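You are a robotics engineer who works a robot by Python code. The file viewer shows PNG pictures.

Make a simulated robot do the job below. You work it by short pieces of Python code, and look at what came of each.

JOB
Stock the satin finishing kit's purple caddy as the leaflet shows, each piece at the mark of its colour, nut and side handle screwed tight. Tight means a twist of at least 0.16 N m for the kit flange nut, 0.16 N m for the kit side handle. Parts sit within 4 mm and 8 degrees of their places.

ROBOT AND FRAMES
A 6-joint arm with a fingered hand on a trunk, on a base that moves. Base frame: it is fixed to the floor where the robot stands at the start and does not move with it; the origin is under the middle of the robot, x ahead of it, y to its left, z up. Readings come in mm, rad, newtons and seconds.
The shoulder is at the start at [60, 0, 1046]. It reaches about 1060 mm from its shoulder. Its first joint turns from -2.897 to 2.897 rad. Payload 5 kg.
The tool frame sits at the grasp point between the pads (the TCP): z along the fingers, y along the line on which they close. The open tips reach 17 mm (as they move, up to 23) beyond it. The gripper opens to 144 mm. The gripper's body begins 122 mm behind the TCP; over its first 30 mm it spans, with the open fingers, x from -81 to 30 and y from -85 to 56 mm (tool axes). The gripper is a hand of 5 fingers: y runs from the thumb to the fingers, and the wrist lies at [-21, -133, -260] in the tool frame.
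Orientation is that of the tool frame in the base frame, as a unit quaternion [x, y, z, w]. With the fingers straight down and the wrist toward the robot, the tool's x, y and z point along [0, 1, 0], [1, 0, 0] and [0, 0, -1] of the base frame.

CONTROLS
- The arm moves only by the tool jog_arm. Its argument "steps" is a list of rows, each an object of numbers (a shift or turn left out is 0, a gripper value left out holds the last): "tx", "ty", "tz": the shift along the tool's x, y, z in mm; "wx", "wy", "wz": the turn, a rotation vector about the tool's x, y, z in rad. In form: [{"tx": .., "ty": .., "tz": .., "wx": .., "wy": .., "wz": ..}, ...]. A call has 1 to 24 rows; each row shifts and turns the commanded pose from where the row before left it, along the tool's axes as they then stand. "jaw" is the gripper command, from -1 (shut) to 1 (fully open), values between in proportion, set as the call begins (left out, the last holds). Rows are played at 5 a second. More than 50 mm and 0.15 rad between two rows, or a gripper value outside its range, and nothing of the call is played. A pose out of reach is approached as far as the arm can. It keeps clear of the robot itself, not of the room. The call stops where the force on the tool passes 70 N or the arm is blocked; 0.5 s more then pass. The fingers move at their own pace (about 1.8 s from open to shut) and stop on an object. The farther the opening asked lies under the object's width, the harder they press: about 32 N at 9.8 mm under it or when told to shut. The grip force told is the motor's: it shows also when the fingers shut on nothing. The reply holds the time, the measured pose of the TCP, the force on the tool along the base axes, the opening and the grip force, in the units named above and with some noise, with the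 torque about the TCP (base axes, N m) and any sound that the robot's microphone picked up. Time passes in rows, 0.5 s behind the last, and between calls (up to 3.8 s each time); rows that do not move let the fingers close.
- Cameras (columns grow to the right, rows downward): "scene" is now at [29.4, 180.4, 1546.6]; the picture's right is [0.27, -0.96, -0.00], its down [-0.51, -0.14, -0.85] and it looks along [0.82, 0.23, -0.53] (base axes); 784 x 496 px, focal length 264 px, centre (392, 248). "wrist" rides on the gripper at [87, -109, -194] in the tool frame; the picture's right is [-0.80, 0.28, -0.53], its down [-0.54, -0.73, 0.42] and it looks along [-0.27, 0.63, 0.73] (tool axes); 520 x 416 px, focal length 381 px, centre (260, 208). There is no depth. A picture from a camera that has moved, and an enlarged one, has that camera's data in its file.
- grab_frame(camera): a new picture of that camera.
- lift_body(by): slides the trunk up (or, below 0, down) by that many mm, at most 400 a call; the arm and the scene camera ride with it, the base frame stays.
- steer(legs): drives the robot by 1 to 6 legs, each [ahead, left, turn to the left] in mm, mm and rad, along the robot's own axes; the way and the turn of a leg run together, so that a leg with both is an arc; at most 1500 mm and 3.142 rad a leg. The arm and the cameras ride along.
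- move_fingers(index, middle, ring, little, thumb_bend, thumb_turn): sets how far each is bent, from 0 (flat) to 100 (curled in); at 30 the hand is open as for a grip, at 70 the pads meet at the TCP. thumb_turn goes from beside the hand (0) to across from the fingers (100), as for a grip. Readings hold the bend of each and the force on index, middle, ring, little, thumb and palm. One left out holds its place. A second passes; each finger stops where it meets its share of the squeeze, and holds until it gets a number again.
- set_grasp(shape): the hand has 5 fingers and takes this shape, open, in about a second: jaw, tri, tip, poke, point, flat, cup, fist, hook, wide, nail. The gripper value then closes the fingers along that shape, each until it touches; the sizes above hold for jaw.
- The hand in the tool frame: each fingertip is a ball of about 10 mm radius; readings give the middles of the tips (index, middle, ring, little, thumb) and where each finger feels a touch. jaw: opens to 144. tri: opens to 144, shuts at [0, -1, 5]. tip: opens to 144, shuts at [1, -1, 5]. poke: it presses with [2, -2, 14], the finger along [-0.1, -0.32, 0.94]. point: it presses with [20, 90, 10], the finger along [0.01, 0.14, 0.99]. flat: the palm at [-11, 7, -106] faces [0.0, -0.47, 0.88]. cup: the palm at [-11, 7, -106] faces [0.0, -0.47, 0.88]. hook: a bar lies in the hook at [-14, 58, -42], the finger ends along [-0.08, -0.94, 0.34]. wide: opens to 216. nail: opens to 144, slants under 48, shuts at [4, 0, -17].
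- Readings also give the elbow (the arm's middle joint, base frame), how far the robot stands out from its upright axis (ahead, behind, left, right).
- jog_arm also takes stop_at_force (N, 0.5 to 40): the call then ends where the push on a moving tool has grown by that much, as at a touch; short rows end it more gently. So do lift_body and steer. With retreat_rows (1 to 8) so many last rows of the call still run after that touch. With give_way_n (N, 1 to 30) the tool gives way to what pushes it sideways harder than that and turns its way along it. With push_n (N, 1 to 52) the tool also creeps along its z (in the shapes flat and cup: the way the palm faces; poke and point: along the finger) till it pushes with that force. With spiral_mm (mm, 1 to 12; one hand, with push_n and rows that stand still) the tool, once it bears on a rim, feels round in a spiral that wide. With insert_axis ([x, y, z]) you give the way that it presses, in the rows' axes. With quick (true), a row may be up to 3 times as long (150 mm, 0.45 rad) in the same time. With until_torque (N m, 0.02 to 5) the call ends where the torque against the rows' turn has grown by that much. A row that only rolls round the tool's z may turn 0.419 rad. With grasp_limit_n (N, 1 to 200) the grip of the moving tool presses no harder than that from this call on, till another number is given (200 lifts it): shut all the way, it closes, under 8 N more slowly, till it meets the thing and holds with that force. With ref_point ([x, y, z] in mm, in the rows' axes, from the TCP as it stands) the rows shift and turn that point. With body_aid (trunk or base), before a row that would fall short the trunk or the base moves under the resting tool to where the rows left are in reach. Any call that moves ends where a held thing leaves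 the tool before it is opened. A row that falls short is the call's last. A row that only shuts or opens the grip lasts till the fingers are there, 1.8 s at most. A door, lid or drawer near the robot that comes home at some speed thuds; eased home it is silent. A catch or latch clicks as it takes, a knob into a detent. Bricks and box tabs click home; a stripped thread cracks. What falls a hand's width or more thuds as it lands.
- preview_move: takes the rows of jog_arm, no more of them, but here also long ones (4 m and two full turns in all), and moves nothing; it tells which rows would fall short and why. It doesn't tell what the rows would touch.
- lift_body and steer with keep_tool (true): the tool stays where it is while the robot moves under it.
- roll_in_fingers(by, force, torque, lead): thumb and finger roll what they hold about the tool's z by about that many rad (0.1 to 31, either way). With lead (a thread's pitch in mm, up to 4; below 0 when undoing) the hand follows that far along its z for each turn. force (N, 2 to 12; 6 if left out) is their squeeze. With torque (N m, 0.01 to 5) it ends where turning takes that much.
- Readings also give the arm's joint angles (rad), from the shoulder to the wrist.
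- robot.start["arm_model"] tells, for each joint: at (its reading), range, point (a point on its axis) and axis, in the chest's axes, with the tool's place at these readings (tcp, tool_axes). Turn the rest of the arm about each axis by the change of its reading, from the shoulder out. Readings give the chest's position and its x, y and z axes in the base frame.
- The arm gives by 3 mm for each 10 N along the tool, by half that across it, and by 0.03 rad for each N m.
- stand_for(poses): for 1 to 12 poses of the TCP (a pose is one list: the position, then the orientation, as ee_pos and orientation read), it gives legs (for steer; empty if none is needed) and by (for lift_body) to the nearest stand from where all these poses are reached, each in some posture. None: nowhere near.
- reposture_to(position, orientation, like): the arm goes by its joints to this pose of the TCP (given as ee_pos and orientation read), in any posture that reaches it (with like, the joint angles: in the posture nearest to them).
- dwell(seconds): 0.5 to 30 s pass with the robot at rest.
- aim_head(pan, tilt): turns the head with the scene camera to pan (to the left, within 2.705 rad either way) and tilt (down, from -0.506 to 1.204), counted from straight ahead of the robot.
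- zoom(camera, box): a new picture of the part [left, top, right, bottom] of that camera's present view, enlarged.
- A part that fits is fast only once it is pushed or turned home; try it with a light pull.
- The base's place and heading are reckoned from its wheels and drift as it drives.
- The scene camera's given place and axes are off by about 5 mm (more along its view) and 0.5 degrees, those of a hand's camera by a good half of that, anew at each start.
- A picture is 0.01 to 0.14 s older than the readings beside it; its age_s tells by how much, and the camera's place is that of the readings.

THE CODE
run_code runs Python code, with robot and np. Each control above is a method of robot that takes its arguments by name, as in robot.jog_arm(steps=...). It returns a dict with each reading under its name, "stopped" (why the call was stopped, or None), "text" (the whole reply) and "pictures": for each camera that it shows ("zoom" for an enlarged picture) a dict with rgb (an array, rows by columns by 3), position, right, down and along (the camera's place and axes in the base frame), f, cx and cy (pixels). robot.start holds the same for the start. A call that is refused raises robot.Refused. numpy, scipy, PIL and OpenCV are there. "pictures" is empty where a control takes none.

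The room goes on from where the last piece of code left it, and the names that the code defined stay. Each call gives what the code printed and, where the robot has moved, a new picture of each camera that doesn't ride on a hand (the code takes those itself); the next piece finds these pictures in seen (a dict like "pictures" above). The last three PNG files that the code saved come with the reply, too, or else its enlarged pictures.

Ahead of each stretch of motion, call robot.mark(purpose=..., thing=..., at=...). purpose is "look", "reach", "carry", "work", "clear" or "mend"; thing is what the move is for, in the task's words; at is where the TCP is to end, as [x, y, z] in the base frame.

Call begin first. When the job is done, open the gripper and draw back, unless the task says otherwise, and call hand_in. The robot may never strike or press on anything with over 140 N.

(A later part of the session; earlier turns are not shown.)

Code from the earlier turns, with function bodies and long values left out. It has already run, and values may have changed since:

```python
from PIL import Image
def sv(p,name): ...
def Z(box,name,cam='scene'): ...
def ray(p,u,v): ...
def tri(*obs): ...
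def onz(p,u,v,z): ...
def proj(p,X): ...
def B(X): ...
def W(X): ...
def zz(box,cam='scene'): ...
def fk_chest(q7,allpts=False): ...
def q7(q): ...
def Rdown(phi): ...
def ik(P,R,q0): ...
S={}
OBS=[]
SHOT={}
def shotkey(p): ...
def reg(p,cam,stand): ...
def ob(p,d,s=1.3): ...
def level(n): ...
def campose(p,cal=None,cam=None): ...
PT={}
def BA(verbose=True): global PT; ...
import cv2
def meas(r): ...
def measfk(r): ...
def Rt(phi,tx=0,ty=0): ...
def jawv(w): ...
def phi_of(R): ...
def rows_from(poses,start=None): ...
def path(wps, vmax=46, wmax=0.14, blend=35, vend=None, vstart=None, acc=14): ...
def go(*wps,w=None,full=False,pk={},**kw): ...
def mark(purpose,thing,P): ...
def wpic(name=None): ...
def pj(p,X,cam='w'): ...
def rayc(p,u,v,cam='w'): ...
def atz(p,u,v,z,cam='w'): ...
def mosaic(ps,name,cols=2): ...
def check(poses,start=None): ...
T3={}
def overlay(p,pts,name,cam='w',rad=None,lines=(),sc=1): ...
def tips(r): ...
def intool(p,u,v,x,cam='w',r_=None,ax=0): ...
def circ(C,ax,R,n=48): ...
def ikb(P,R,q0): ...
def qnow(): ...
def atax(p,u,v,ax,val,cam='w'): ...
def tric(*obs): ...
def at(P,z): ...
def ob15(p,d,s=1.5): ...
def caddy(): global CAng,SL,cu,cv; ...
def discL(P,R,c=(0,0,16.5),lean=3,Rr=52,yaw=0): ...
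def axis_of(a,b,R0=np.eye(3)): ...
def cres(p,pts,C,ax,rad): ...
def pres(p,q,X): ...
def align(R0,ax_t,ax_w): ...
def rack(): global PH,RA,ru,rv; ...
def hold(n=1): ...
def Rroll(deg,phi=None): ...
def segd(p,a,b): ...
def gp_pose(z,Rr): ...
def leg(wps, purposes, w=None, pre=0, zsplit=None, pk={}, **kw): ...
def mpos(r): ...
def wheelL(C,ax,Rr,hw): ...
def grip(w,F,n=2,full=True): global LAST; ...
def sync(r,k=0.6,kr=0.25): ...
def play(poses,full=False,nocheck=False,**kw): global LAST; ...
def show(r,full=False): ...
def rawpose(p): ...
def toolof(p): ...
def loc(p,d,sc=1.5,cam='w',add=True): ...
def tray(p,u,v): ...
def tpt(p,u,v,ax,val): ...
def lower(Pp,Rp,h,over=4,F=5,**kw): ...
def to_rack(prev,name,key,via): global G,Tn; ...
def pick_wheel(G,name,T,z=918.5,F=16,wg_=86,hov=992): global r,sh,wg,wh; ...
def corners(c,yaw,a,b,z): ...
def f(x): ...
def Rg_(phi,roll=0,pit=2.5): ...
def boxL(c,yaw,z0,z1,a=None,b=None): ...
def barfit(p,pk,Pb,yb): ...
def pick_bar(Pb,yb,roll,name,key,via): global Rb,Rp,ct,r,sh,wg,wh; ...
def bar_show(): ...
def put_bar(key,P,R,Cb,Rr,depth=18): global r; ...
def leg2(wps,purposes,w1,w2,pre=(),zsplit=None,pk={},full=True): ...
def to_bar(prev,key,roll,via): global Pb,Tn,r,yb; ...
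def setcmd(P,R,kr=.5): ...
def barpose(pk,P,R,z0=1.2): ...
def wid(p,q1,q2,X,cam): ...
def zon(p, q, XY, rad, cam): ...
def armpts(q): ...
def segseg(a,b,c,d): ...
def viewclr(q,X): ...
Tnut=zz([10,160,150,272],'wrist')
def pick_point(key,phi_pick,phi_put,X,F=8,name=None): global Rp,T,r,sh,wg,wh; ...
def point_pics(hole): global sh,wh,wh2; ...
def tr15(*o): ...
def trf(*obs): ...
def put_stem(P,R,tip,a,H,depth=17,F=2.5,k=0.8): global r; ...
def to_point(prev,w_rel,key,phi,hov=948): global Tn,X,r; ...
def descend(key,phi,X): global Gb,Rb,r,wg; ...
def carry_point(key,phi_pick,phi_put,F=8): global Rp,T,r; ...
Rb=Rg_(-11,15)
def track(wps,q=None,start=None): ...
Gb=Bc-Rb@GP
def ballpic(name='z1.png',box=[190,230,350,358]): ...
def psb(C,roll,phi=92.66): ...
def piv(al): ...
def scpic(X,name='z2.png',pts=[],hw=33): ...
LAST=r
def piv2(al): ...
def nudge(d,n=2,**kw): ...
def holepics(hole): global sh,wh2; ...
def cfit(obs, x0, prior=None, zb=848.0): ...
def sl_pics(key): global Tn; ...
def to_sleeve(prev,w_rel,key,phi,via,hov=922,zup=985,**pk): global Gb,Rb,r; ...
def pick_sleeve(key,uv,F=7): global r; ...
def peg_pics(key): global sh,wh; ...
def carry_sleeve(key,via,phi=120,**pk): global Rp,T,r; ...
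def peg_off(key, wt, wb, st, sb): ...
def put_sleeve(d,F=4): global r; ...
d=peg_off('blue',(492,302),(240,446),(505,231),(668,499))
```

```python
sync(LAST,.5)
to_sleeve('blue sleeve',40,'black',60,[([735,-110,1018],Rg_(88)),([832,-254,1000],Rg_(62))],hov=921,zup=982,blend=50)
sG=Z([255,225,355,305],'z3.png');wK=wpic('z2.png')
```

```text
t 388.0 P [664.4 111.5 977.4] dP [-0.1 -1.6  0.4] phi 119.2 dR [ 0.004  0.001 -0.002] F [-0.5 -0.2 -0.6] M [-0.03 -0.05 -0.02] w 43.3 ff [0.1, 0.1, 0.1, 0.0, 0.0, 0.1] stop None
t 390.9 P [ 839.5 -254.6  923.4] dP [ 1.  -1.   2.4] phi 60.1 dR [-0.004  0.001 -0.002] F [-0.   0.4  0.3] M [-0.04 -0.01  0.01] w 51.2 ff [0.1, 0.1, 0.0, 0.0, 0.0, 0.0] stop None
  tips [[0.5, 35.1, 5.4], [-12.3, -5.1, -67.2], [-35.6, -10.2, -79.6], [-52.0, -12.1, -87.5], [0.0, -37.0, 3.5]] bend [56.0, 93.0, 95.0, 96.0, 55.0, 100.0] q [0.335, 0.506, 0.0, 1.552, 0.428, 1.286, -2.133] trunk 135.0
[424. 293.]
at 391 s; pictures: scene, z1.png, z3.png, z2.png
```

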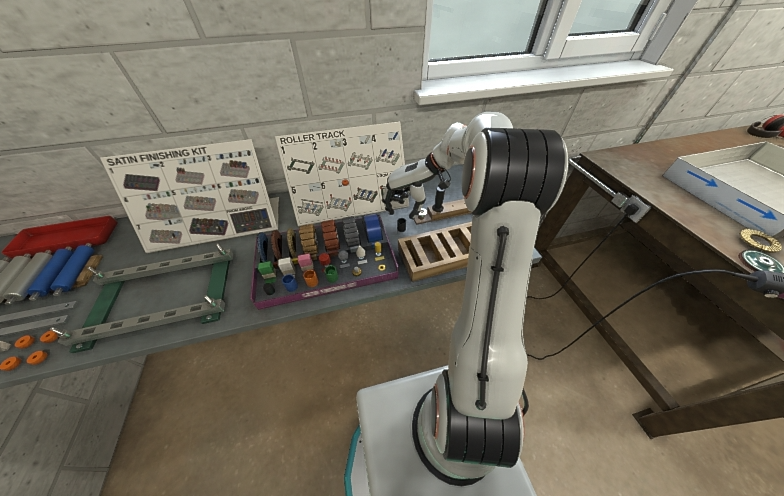

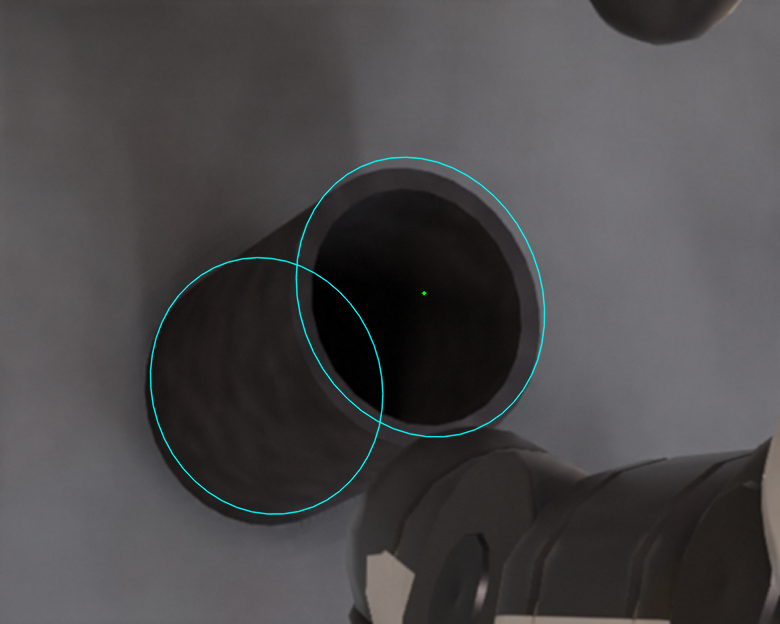

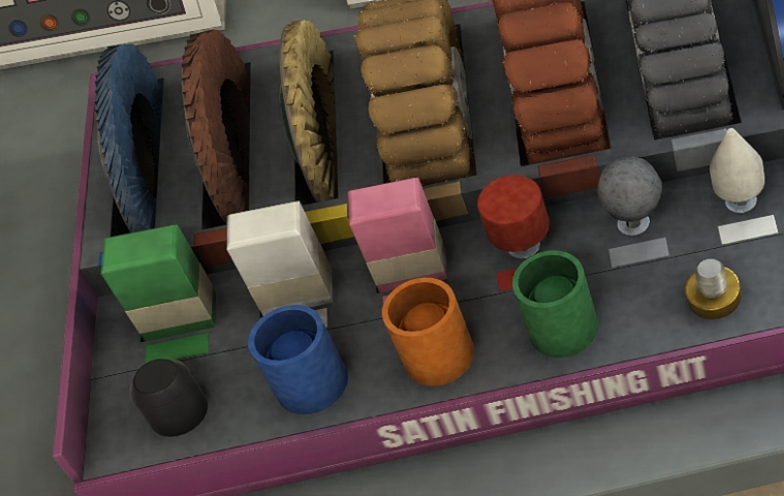

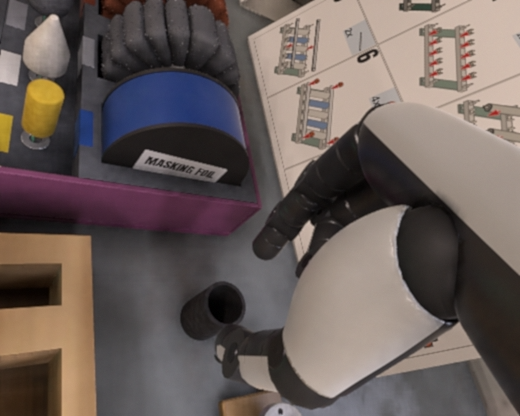

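```python
pick_sleeve('black',(419,303))
carry_sleeve('black',[(Gb+[0,0,70],Rb),([815,-250,1020],Rg_(66)),([700,-40,1025],Rg_(98)),([660,150,1010],Rg_(121))],phi=125,blend=45)
```

```text
loc shift [ 0.4239 -0.9203  0.2727  0.0005  0.0002 -0.    ] res 0.1
tool [ 841.5 -253.6  923.7] vs CMD [2.4 0.6 1.3] [-0.0012 -0.0007 -0.0018]
t 393.4 P [ 834.8 -255.4  881.2] dP [-3.7 -1.8 -1.9] phi 60.1 dR [-0.005 -0.001 -0.002] F [-0.3 -0.2  0.1] M [ 0.01 -0.03  0.02] w 51.2 ff [0.0, 0.0, 0.0, 0.0, 0.0, 0.1] stop None
t 394.9 P [ 834.8 -255.2  881.3] dP [-3.7 -1.6 -1.8] phi 60.1 dR [-0.005 -0.001 -0.002] F [0.3 0.2 1. ] M [0.01 0.02 0.  ] w 30.0 ff [5.8, 0.0, 0.0, 0.1, 5.7, 0.0] stop None
   ['mean force: [0.48, -0.04, 0.25]', 'touch: [[-1.7, 15.5, 5.5], -, -, -, [-1.1, -17.0, 4.4]]']
  tips [[0.4, 23.5, 5.4], [-12.2, -5.0, -77.9], [-35.9, -9.2, -88.7], [-51.1, -9.1, -95.8], [-0.3, -25.8, 4.4]] bend [62.0, 98.0, 100.0, 100.0, 61.0, 100.0] q [0.34, 0.546, 0.0, 1.602, 0.489, 1.211, -2.187] trunk 135.0
t 399.4 P [660.4 179.6 947.8] dP [-3.8 -1.9 -3.8] phi 124.9 dR [0.002 0.005 0.002] F [-0.1 -0.5  0.8] M [ 0.02  0.02 -0.05] w 30.1 ff [5.6, 0.0, 0.1, 0.1, 5.6, 0.1] stop None
   ['touch: [[-1.1, 14.8, 4.4], -, -, -, [-1.5, -16.9, 3.7]]']
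  tips [[0.4, 23.5, 5.4], [-11.8, -2.3, -83.5], [-34.9, -7.2, -91.9], [-51.4, -7.8, -100.0], [-0.3, -25.8, 4.4]] bend [62.0, 100.0, 100.0, 100.0, 61.0, 100.0] q [-0.475, 0.489, 0.0, 1.515, 0.234, 1.585, -2.424] trunk 135.0
pinch-peg [-2.  -1.6 33.5]
at 399 s; pictures: scene, z1.png, z2.png
```

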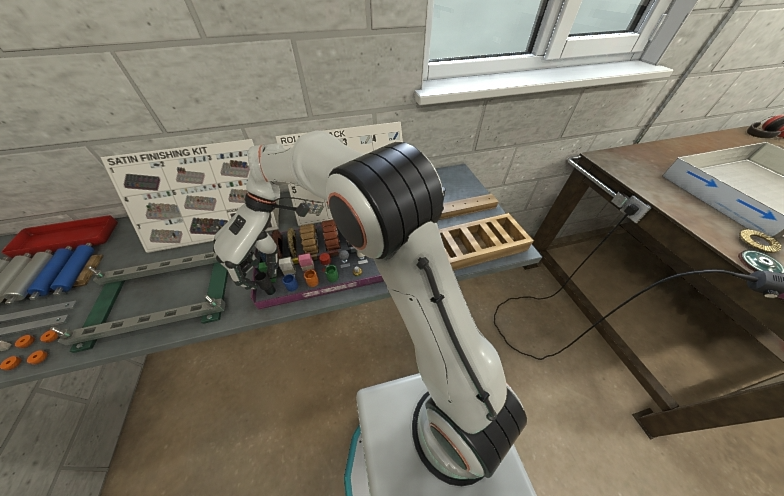

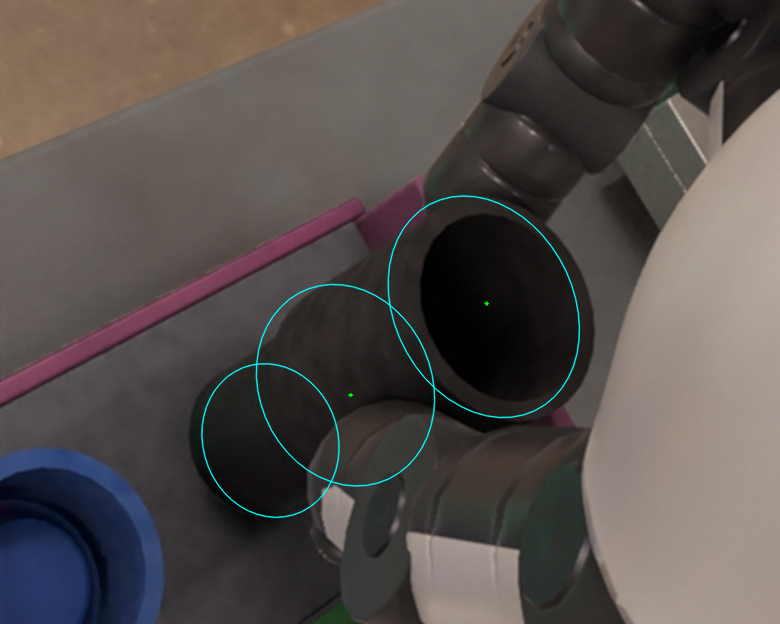

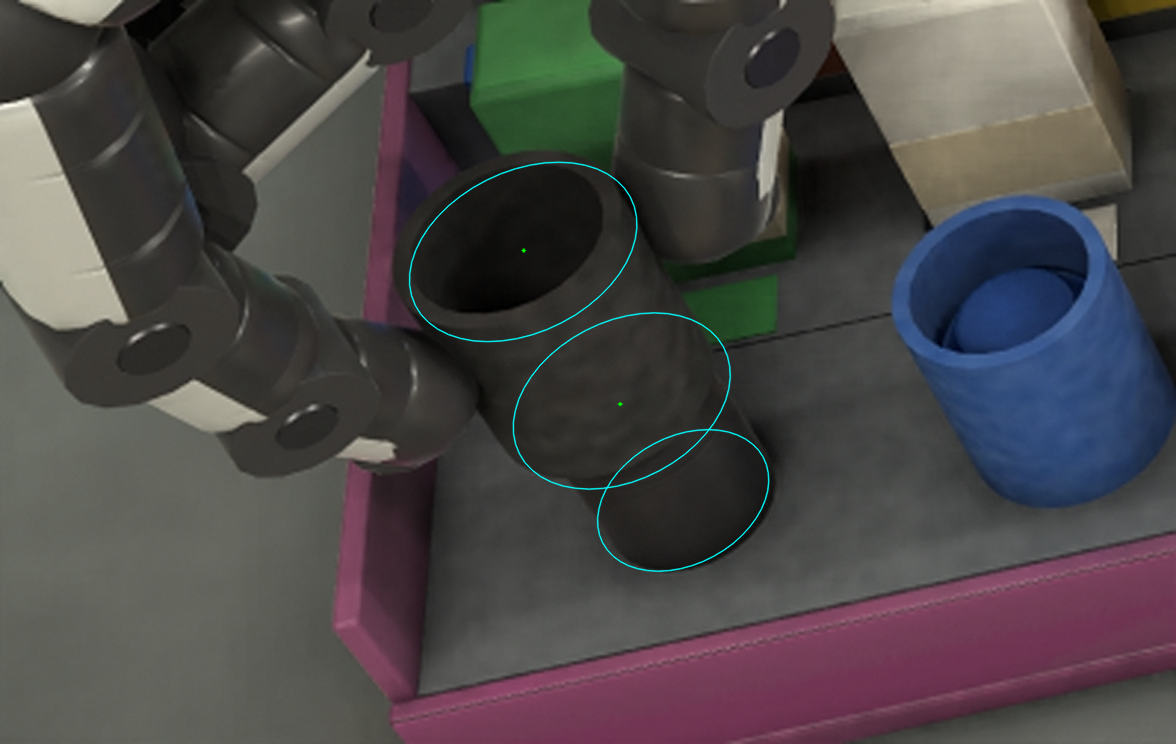

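```python
d=peg_off('black',(500,310),(258,441),(509,238),(688,499))
put_sleeve(d);peg_pics('black')
```

```text
tri [663.99 180.91 953.61] [0.41, 0.41]
  tri [663.38 179.43 881.73] [0.81, 0.81]
offset [ -0.6  -1.5 -71.9]
t 402.1 P [659.8 177.7 916.5] dP [-1.6 -1.2  0.2] phi 124.7 dR [0.003 0.002 0.004] F [-0.5 -0.6  1.5] M [-0.02 -0.    0.  ] w 30.2 ff [5.8, 0.0, 0.0, 0.1, 6.4, 0.0] stop None
   ['touch: [[-1.2, 14.2, 5.4], -, -, -, [-0.8, -16.9, 4.5]]']
  tips [[0.4, 23.5, 5.4], [-11.8, -2.3, -83.5], [-34.9, -7.2, -91.9], [-51.4, -7.8, -100.0], [-0.3, -25.8, 4.4]] bend [62.0, 100.0, 100.0, 100.0, 61.0, 100.0] q [-0.475, 0.524, 0.0, 1.545, 0.269, 1.522, -2.443] trunk 135.0
went [ 0.6  1.5 33. ] of 31.9
pinch-peg [-1.3 -2.2  0.7]
at 402 s; pictures: scene, z1.png, z2.png
```

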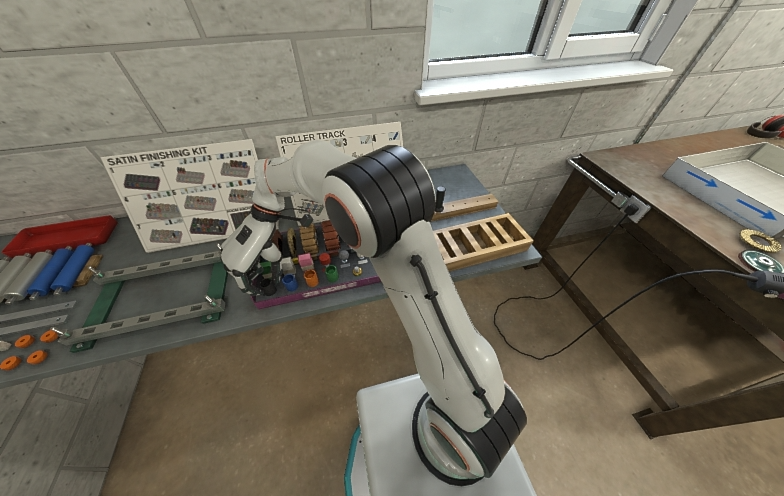

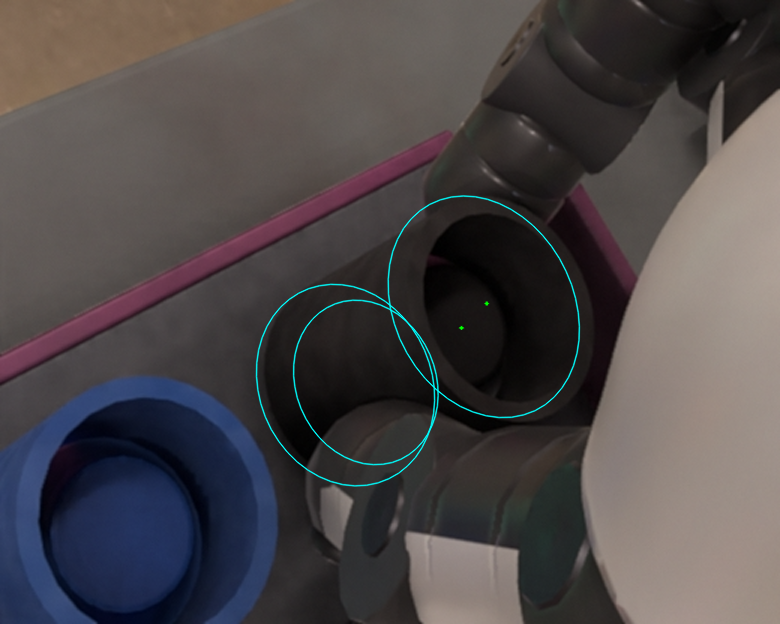

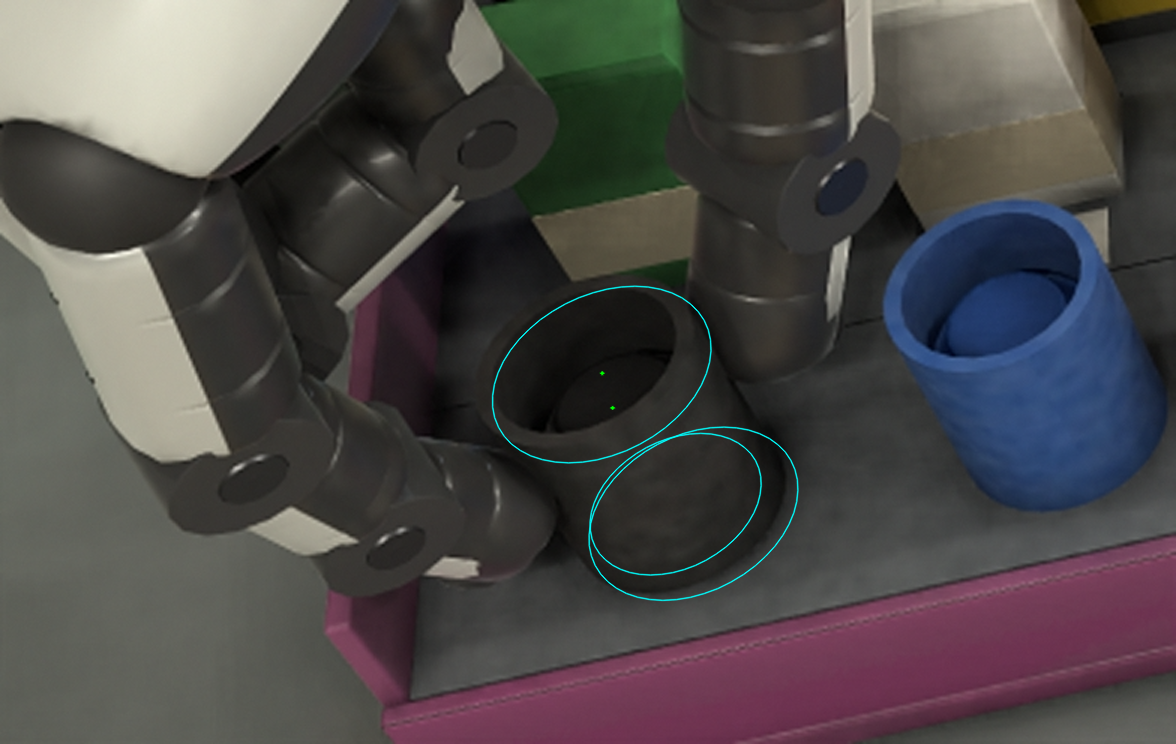

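```python
def allpics():
    out=[]
    for n,v in list(globals().items()):
        if isinstance(v,dict):
            if 'rgb' in v: out.append((n,v))
            else:
                for k,x in v.items():
                    if isinstance(x,dict) and 'rgb' in x: out.append((f'{n}[{k}]',x))
    for i,o in enumerate(OBS): out.append((f'OBS{i}',o[0]))
    seen_=set();res=[]
    for n,p in out:
        if id(p) not in seen_: seen_.add(id(p));res.append((n,p))
    return res
def views(X):
    L=[]
    for n,p in allpics():
        k=SHOT.get(shotkey(p))
        if not k: continue
        R_,t=campose(p,cam=k[0]);d=R_.T@(X-t)
        if d[2]<50: continue
        u=pj(p,X,k[0]);h,w=p['rgb'].shape[:2]
        if 20<u[0]<w-20 and 20<u[1]<h-20: L.append((round(p['f']/d[2],2),n,k[0],t.round().tolist(),p))
    return sorted(L,key=lambda x:-x[0])
VN=views(PT['nut']);print([v[:4] for v in VN[:14]])
def tile(L,X,half,name,n=6,size=400):
    ims=[]
    for s,nm,cam,t,p in L[:n]:
        u=pj(p,X,cam);M=np.array([[size/(2*half*s),0,size/2-u[0]*size/(2*half*s)],[0,size/(2*half*s),size/2-u[1]*size/(2*half*s)]])
        im=cv2.warpAffine(p['rgb'],M,(size,size),flags=cv2.INTER_CUBIC);cv2.putText(im,nm,(5,18),0,.6,(0,255,0),1);ims.append(im)
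    while len(ims)%3: ims.append(np.zeros_like(ims[0]))
    Image.fromarray(np.vstack([np.hstack(ims[i:i+3]) for i in range(0,len(ims),3)])).save(name)
tile(VN,PT['nut']-[0,0,8],42,'z1.png',9)
VH=views(PT['handTop']-[0,0,45]);print([v[:4] for v in VH[:14]]);tile(VH,PT['handTop']-[0,0,45],65,'z2.png',9)
```

```text
[(np.float64(5.31), 'Tnut', 'w', [739.0, -409.0, 1138.0]), (np.float64(3.87), 'T3[a]', 'w', [768.0, -135.0, 1206.0]), (np.float64(3.26), 'sK', 's', [197.0, -52.0, 1519.0]), (np.float64(2.4), 'S[wa]', 'w', [448.0, -437.0, 1367.0]), (np.float64(2.4), 'S[we]', 'w', [448.0, -437.0, 1367.0]), (np.float64(2.4), 'S[wg]', 'w', [448.0, -437.0, 1367.0]), (np.float64(2.4), 'sb', 's', [197.0, -52.0, 1519.0]), (np.float64(2.17), 'p', 's', [196.0, -51.0, 1519.0]), (np.float64(1.65), 'S[rack]', 's', [195.0, -54.0, 1520.0]), (np.float64(1.65), 'S[small]', 's', [195.0, -54.0, 1520.0]), (np.float64(1.5), 'A[cadR]', 's', [94.0, 162.0, 1546.0]), (np.float64(1.5), 'A[rack]', 's', [94.0, 162.0, 1546.0]), (np.float64(1.5), 'A[small]', 's', [94.0, 162.0, 1546.0]), (np.float64(1.44), 's3', 's', [196.0, -53.0, 1520.0])]
[(np.float64(3.25), 'Tw', 'w', [739.0, -409.0, 1138.0]), (np.float64(3.03), 'OBS478', 'w', [747.0, -445.0, 1133.0]), (np.float64(2.45), 'S[we]', 'w', [448.0, -437.0, 1367.0]), (np.float64(2.45), 'sb', 's', [197.0, -52.0, 1519.0]), (np.float64(2.21), 'p', 's', [196.0, -51.0, 1519.0]), (np.float64(1.68), 'S[small]', 's', [195.0, -54.0, 1520.0]), (np.float64(1.68), 'wRed', 'w', [747.0, -445.0, 1133.0]), (np.float64(1.56), 'wf', 'w', [739.0, -409.0, 1138.0]), (np.float64(1.52), 'A[small]', 's', [94.0, 162.0, 1546.0]), (np.float64(1.47), 's3', 's', [196.0, -53.0, 1520.0]), (np.float64(1.17), 'sL', 's', [197.0, -52.0, 1520.0]), (np.float64(1.1), 'z3', 's', [94.0, 162.0, 1546.0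]), (np.float64(1.09), 'w3', 'w', [768.0, -135.0, 1206.0]), (np.float64(1.09), 'w4', 'w', [767.0, -135.0, 1206.0])]
at 402 s; pictures: z1.png, z2.png
```

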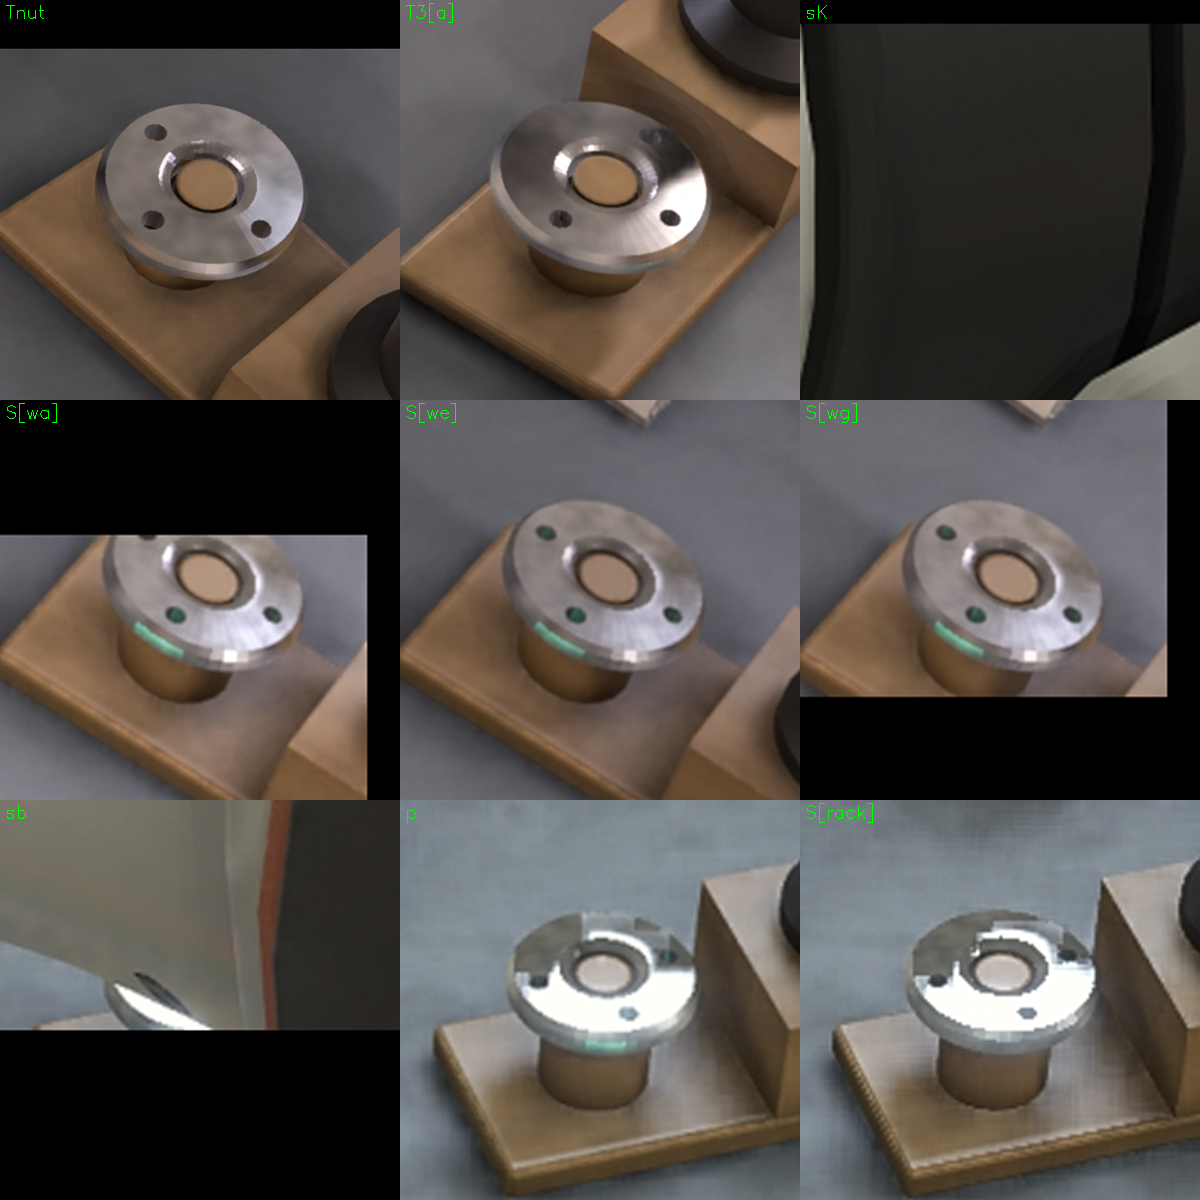

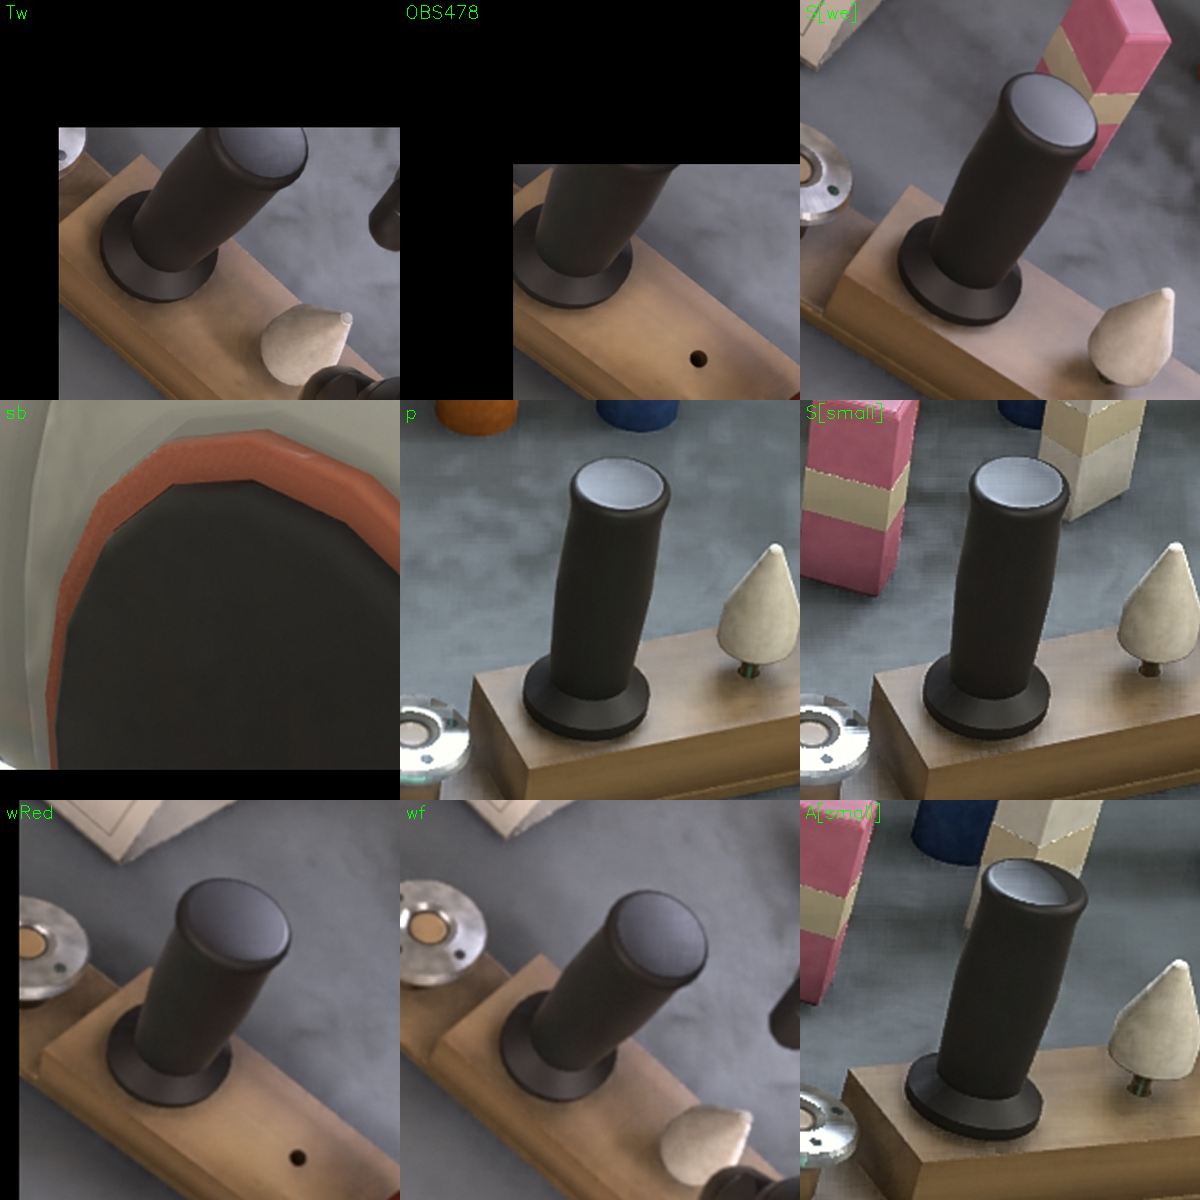

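```python
def mag(p,X,half,cam,circs=(),size=700,pts=()):
    R_,t=campose(p,cam=cam);s=p['f']/(R_.T@(X-t))[2];u=pj(p,X,cam);k=size/(2*half*s)
    M=np.array([[k,0,size/2-u[0]*k],[0,k,size/2-u[1]*k]]);im=cv2.warpAffine(p['rgb'],M,(size,size),flags=cv2.INTER_CUBIC)
    for C,Rr in circs:
        for Y in circ(C,[0,0,1],Rr):
            q=M@np.r_[pj(p,Y,cam),1];cv2.circle(im,tuple(int(round(x*8)) for x in q),9,(0,255,255),-1,cv2.LINE_AA,3)
    for Y in pts:
        q=M@np.r_[pj(p,Y,cam),1];cv2.circle(im,tuple(int(round(x*8)) for x in q),16,(0,255,0),-1,cv2.LINE_AA,3)
    return im,M
N=PT['nut']
cs=[(at(N,884.7),20.8),(at(N,883.5),22),(at(N,879.5),22),(at(N,851),12)]
ims=[mag(p,N-[0,0,8],33,c,cs)[0] for p,c in [(Tnut,'w'),(T3['a'],'w'),(S['we'],'w'),(S['rack'],'s')]]
Image.fromarray(np.vstack([np.hstack(ims[:2]),np.hstack(ims[2:])])).save('z1.png')
VS=views(PT['stud']);print([v[:4] for v in VS[:14]]);tile(VS,PT['stud']-[0,0,12],25,'z2.png',9)
```

```text
[(np.float64(4.08), 'OBS447', 's', [197.0, -52.0, 1520.0]), (np.float64(4.08), 'OBS455', 's', [196.0, -52.0, 1520.0]), (np.float64(4.08), 'OBS462', 's', [197.0, -52.0, 1519.0]), (np.float64(3.88), 'OBS459', 'w', [679.0, -177.0, 1135.0]), (np.float64(3.62), 'OBS465', 'w', [673.0, -172.0, 1124.0]), (np.float64(3.53), 'OBS443', 'w', [647.0, -217.0, 1128.0]), (np.float64(3.3), 'OBS469', 's', [197.0, -52.0, 1519.0]), (np.float64(3.29), 'si', 's', [196.0, -51.0, 1519.0]), (np.float64(2.67), 'wi', 'w', [591.0, 183.0, 1096.0]), (np.float64(2.06), 'S[cadL]', 's', [195.0, -54.0, 1520.0]), (np.float64(2.06), 'S[cadR]', 's', [195.0, -54.0, 1520.0]), (np.float64(1.87), 'A[cadL]', 's', [94.0, 162.0, 1546.0]), (np.float64(1.87), 'A[cadR]', 's', [94.0, 162.0, 1546.0]), (np.float64(1.8), 's3', 's', [196.0, -53.0, 1520.0])]
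at 402 s; pictures: z1.png, z2.png
```

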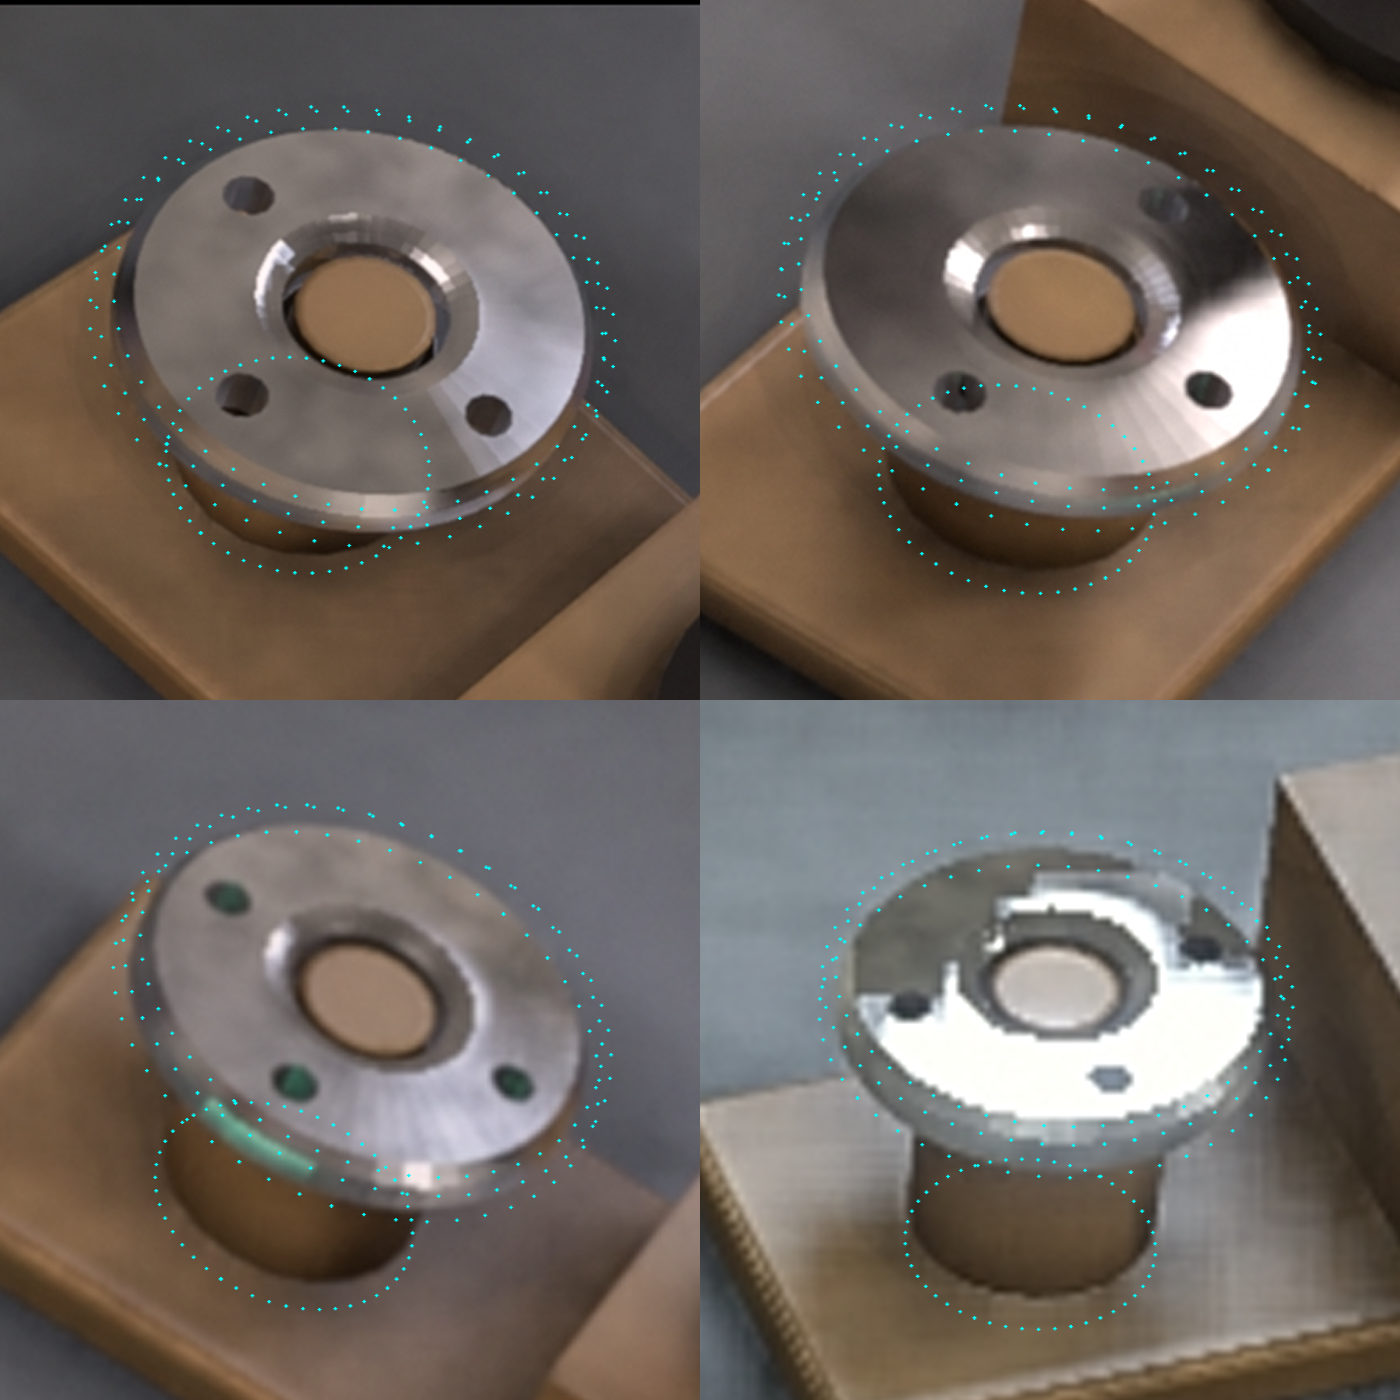

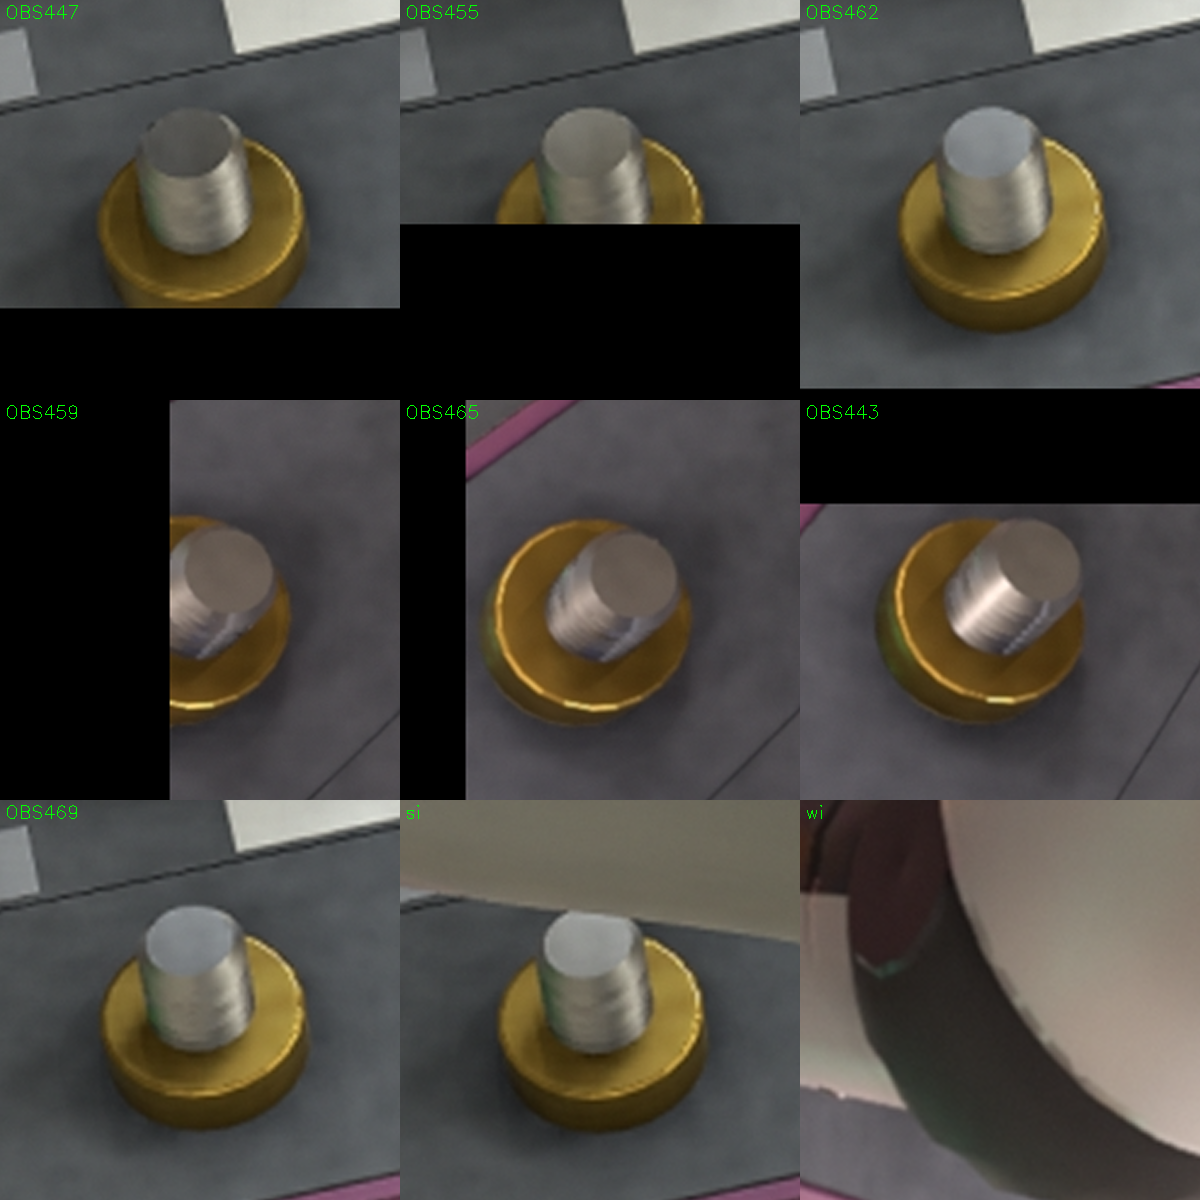

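```python
Ms=[mag(p,N-[0,0,8],33,c)[1] for p,c in [(Tnut,'w'),(T3['a'],'w'),(S['we'],'w')]]
def unm(M,pts): return [tuple((np.array(q)-M[:,2])/M[0,0]) for q in pts]
tp_=[[(134,292),(200,160),(340,129),(480,176),(584,330),(545,440),(400,494),(250,460),(165,380)],[(124,260),(330,127),(480,178),(592,330),(540,440),(400,477),(250,440)],[(154,240),(290,123),(450,178),(580,345),(530,440),(430,465),(300,425),(190,330)]]
bt_=[[(170,447),(260,502),(385,532),(470,514),(114,335)],[(101,310),(180,440),(300,500),(410,517),(520,490)],[(135,290),(205,420),(320,490),(430,510),(530,470)]]
ps_=[Tnut,T3['a'],S['we']]
xt=cfit([(p,'w',1,'t',unm(M,q)) for p,M,q in zip(ps_,Ms,tp_)],[870.7,-338.7,884,19,7])
xb_=cfit([(p,'w',1,'t',unm(M,q)) for p,M,q in zip(ps_,Ms,bt_)],[xt[0],xt[1],879,20,7],prior=[.05,.05,100,100,1])
cs=[(xt[:3],xt[3]),(at(xt,xb_[2]),xb_[3]),(at(N,855),11.5)]
ims=[mag(p,N-[0,0,8],33,c,cs)[0] for p,c in [(Tnut,'w'),(T3['a'],'w'),(S['we'],'w'),(S['rack'],'s')]]
Image.fromarray(np.vstack([np.hstack(ims[:2]),np.hstack(ims[2:])])).save('z1.png')
St=PT['stud'];cs=[(St,5.5),(at(St,890),7),(at(St,890),12.5),(at(St,881.8),13)]
ims=[mag(p,St-[0,0,12],20,c,cs)[0] for p,c in [(OBS[462][0],'s'),(OBS[465][0],'w')]];Image.fromarray(np.hstack(ims)).save('z2.png')
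Z([150,205,215,246],'z3.png');
```

```text
[ 870.4 -338.6  884.3   19.     7. ] rms 0.33
[ 870.4 -338.6  879.2   20.1    7. ] rms 0.26
at 402 s; pictures: z1.png, z2.png, z3.png
```

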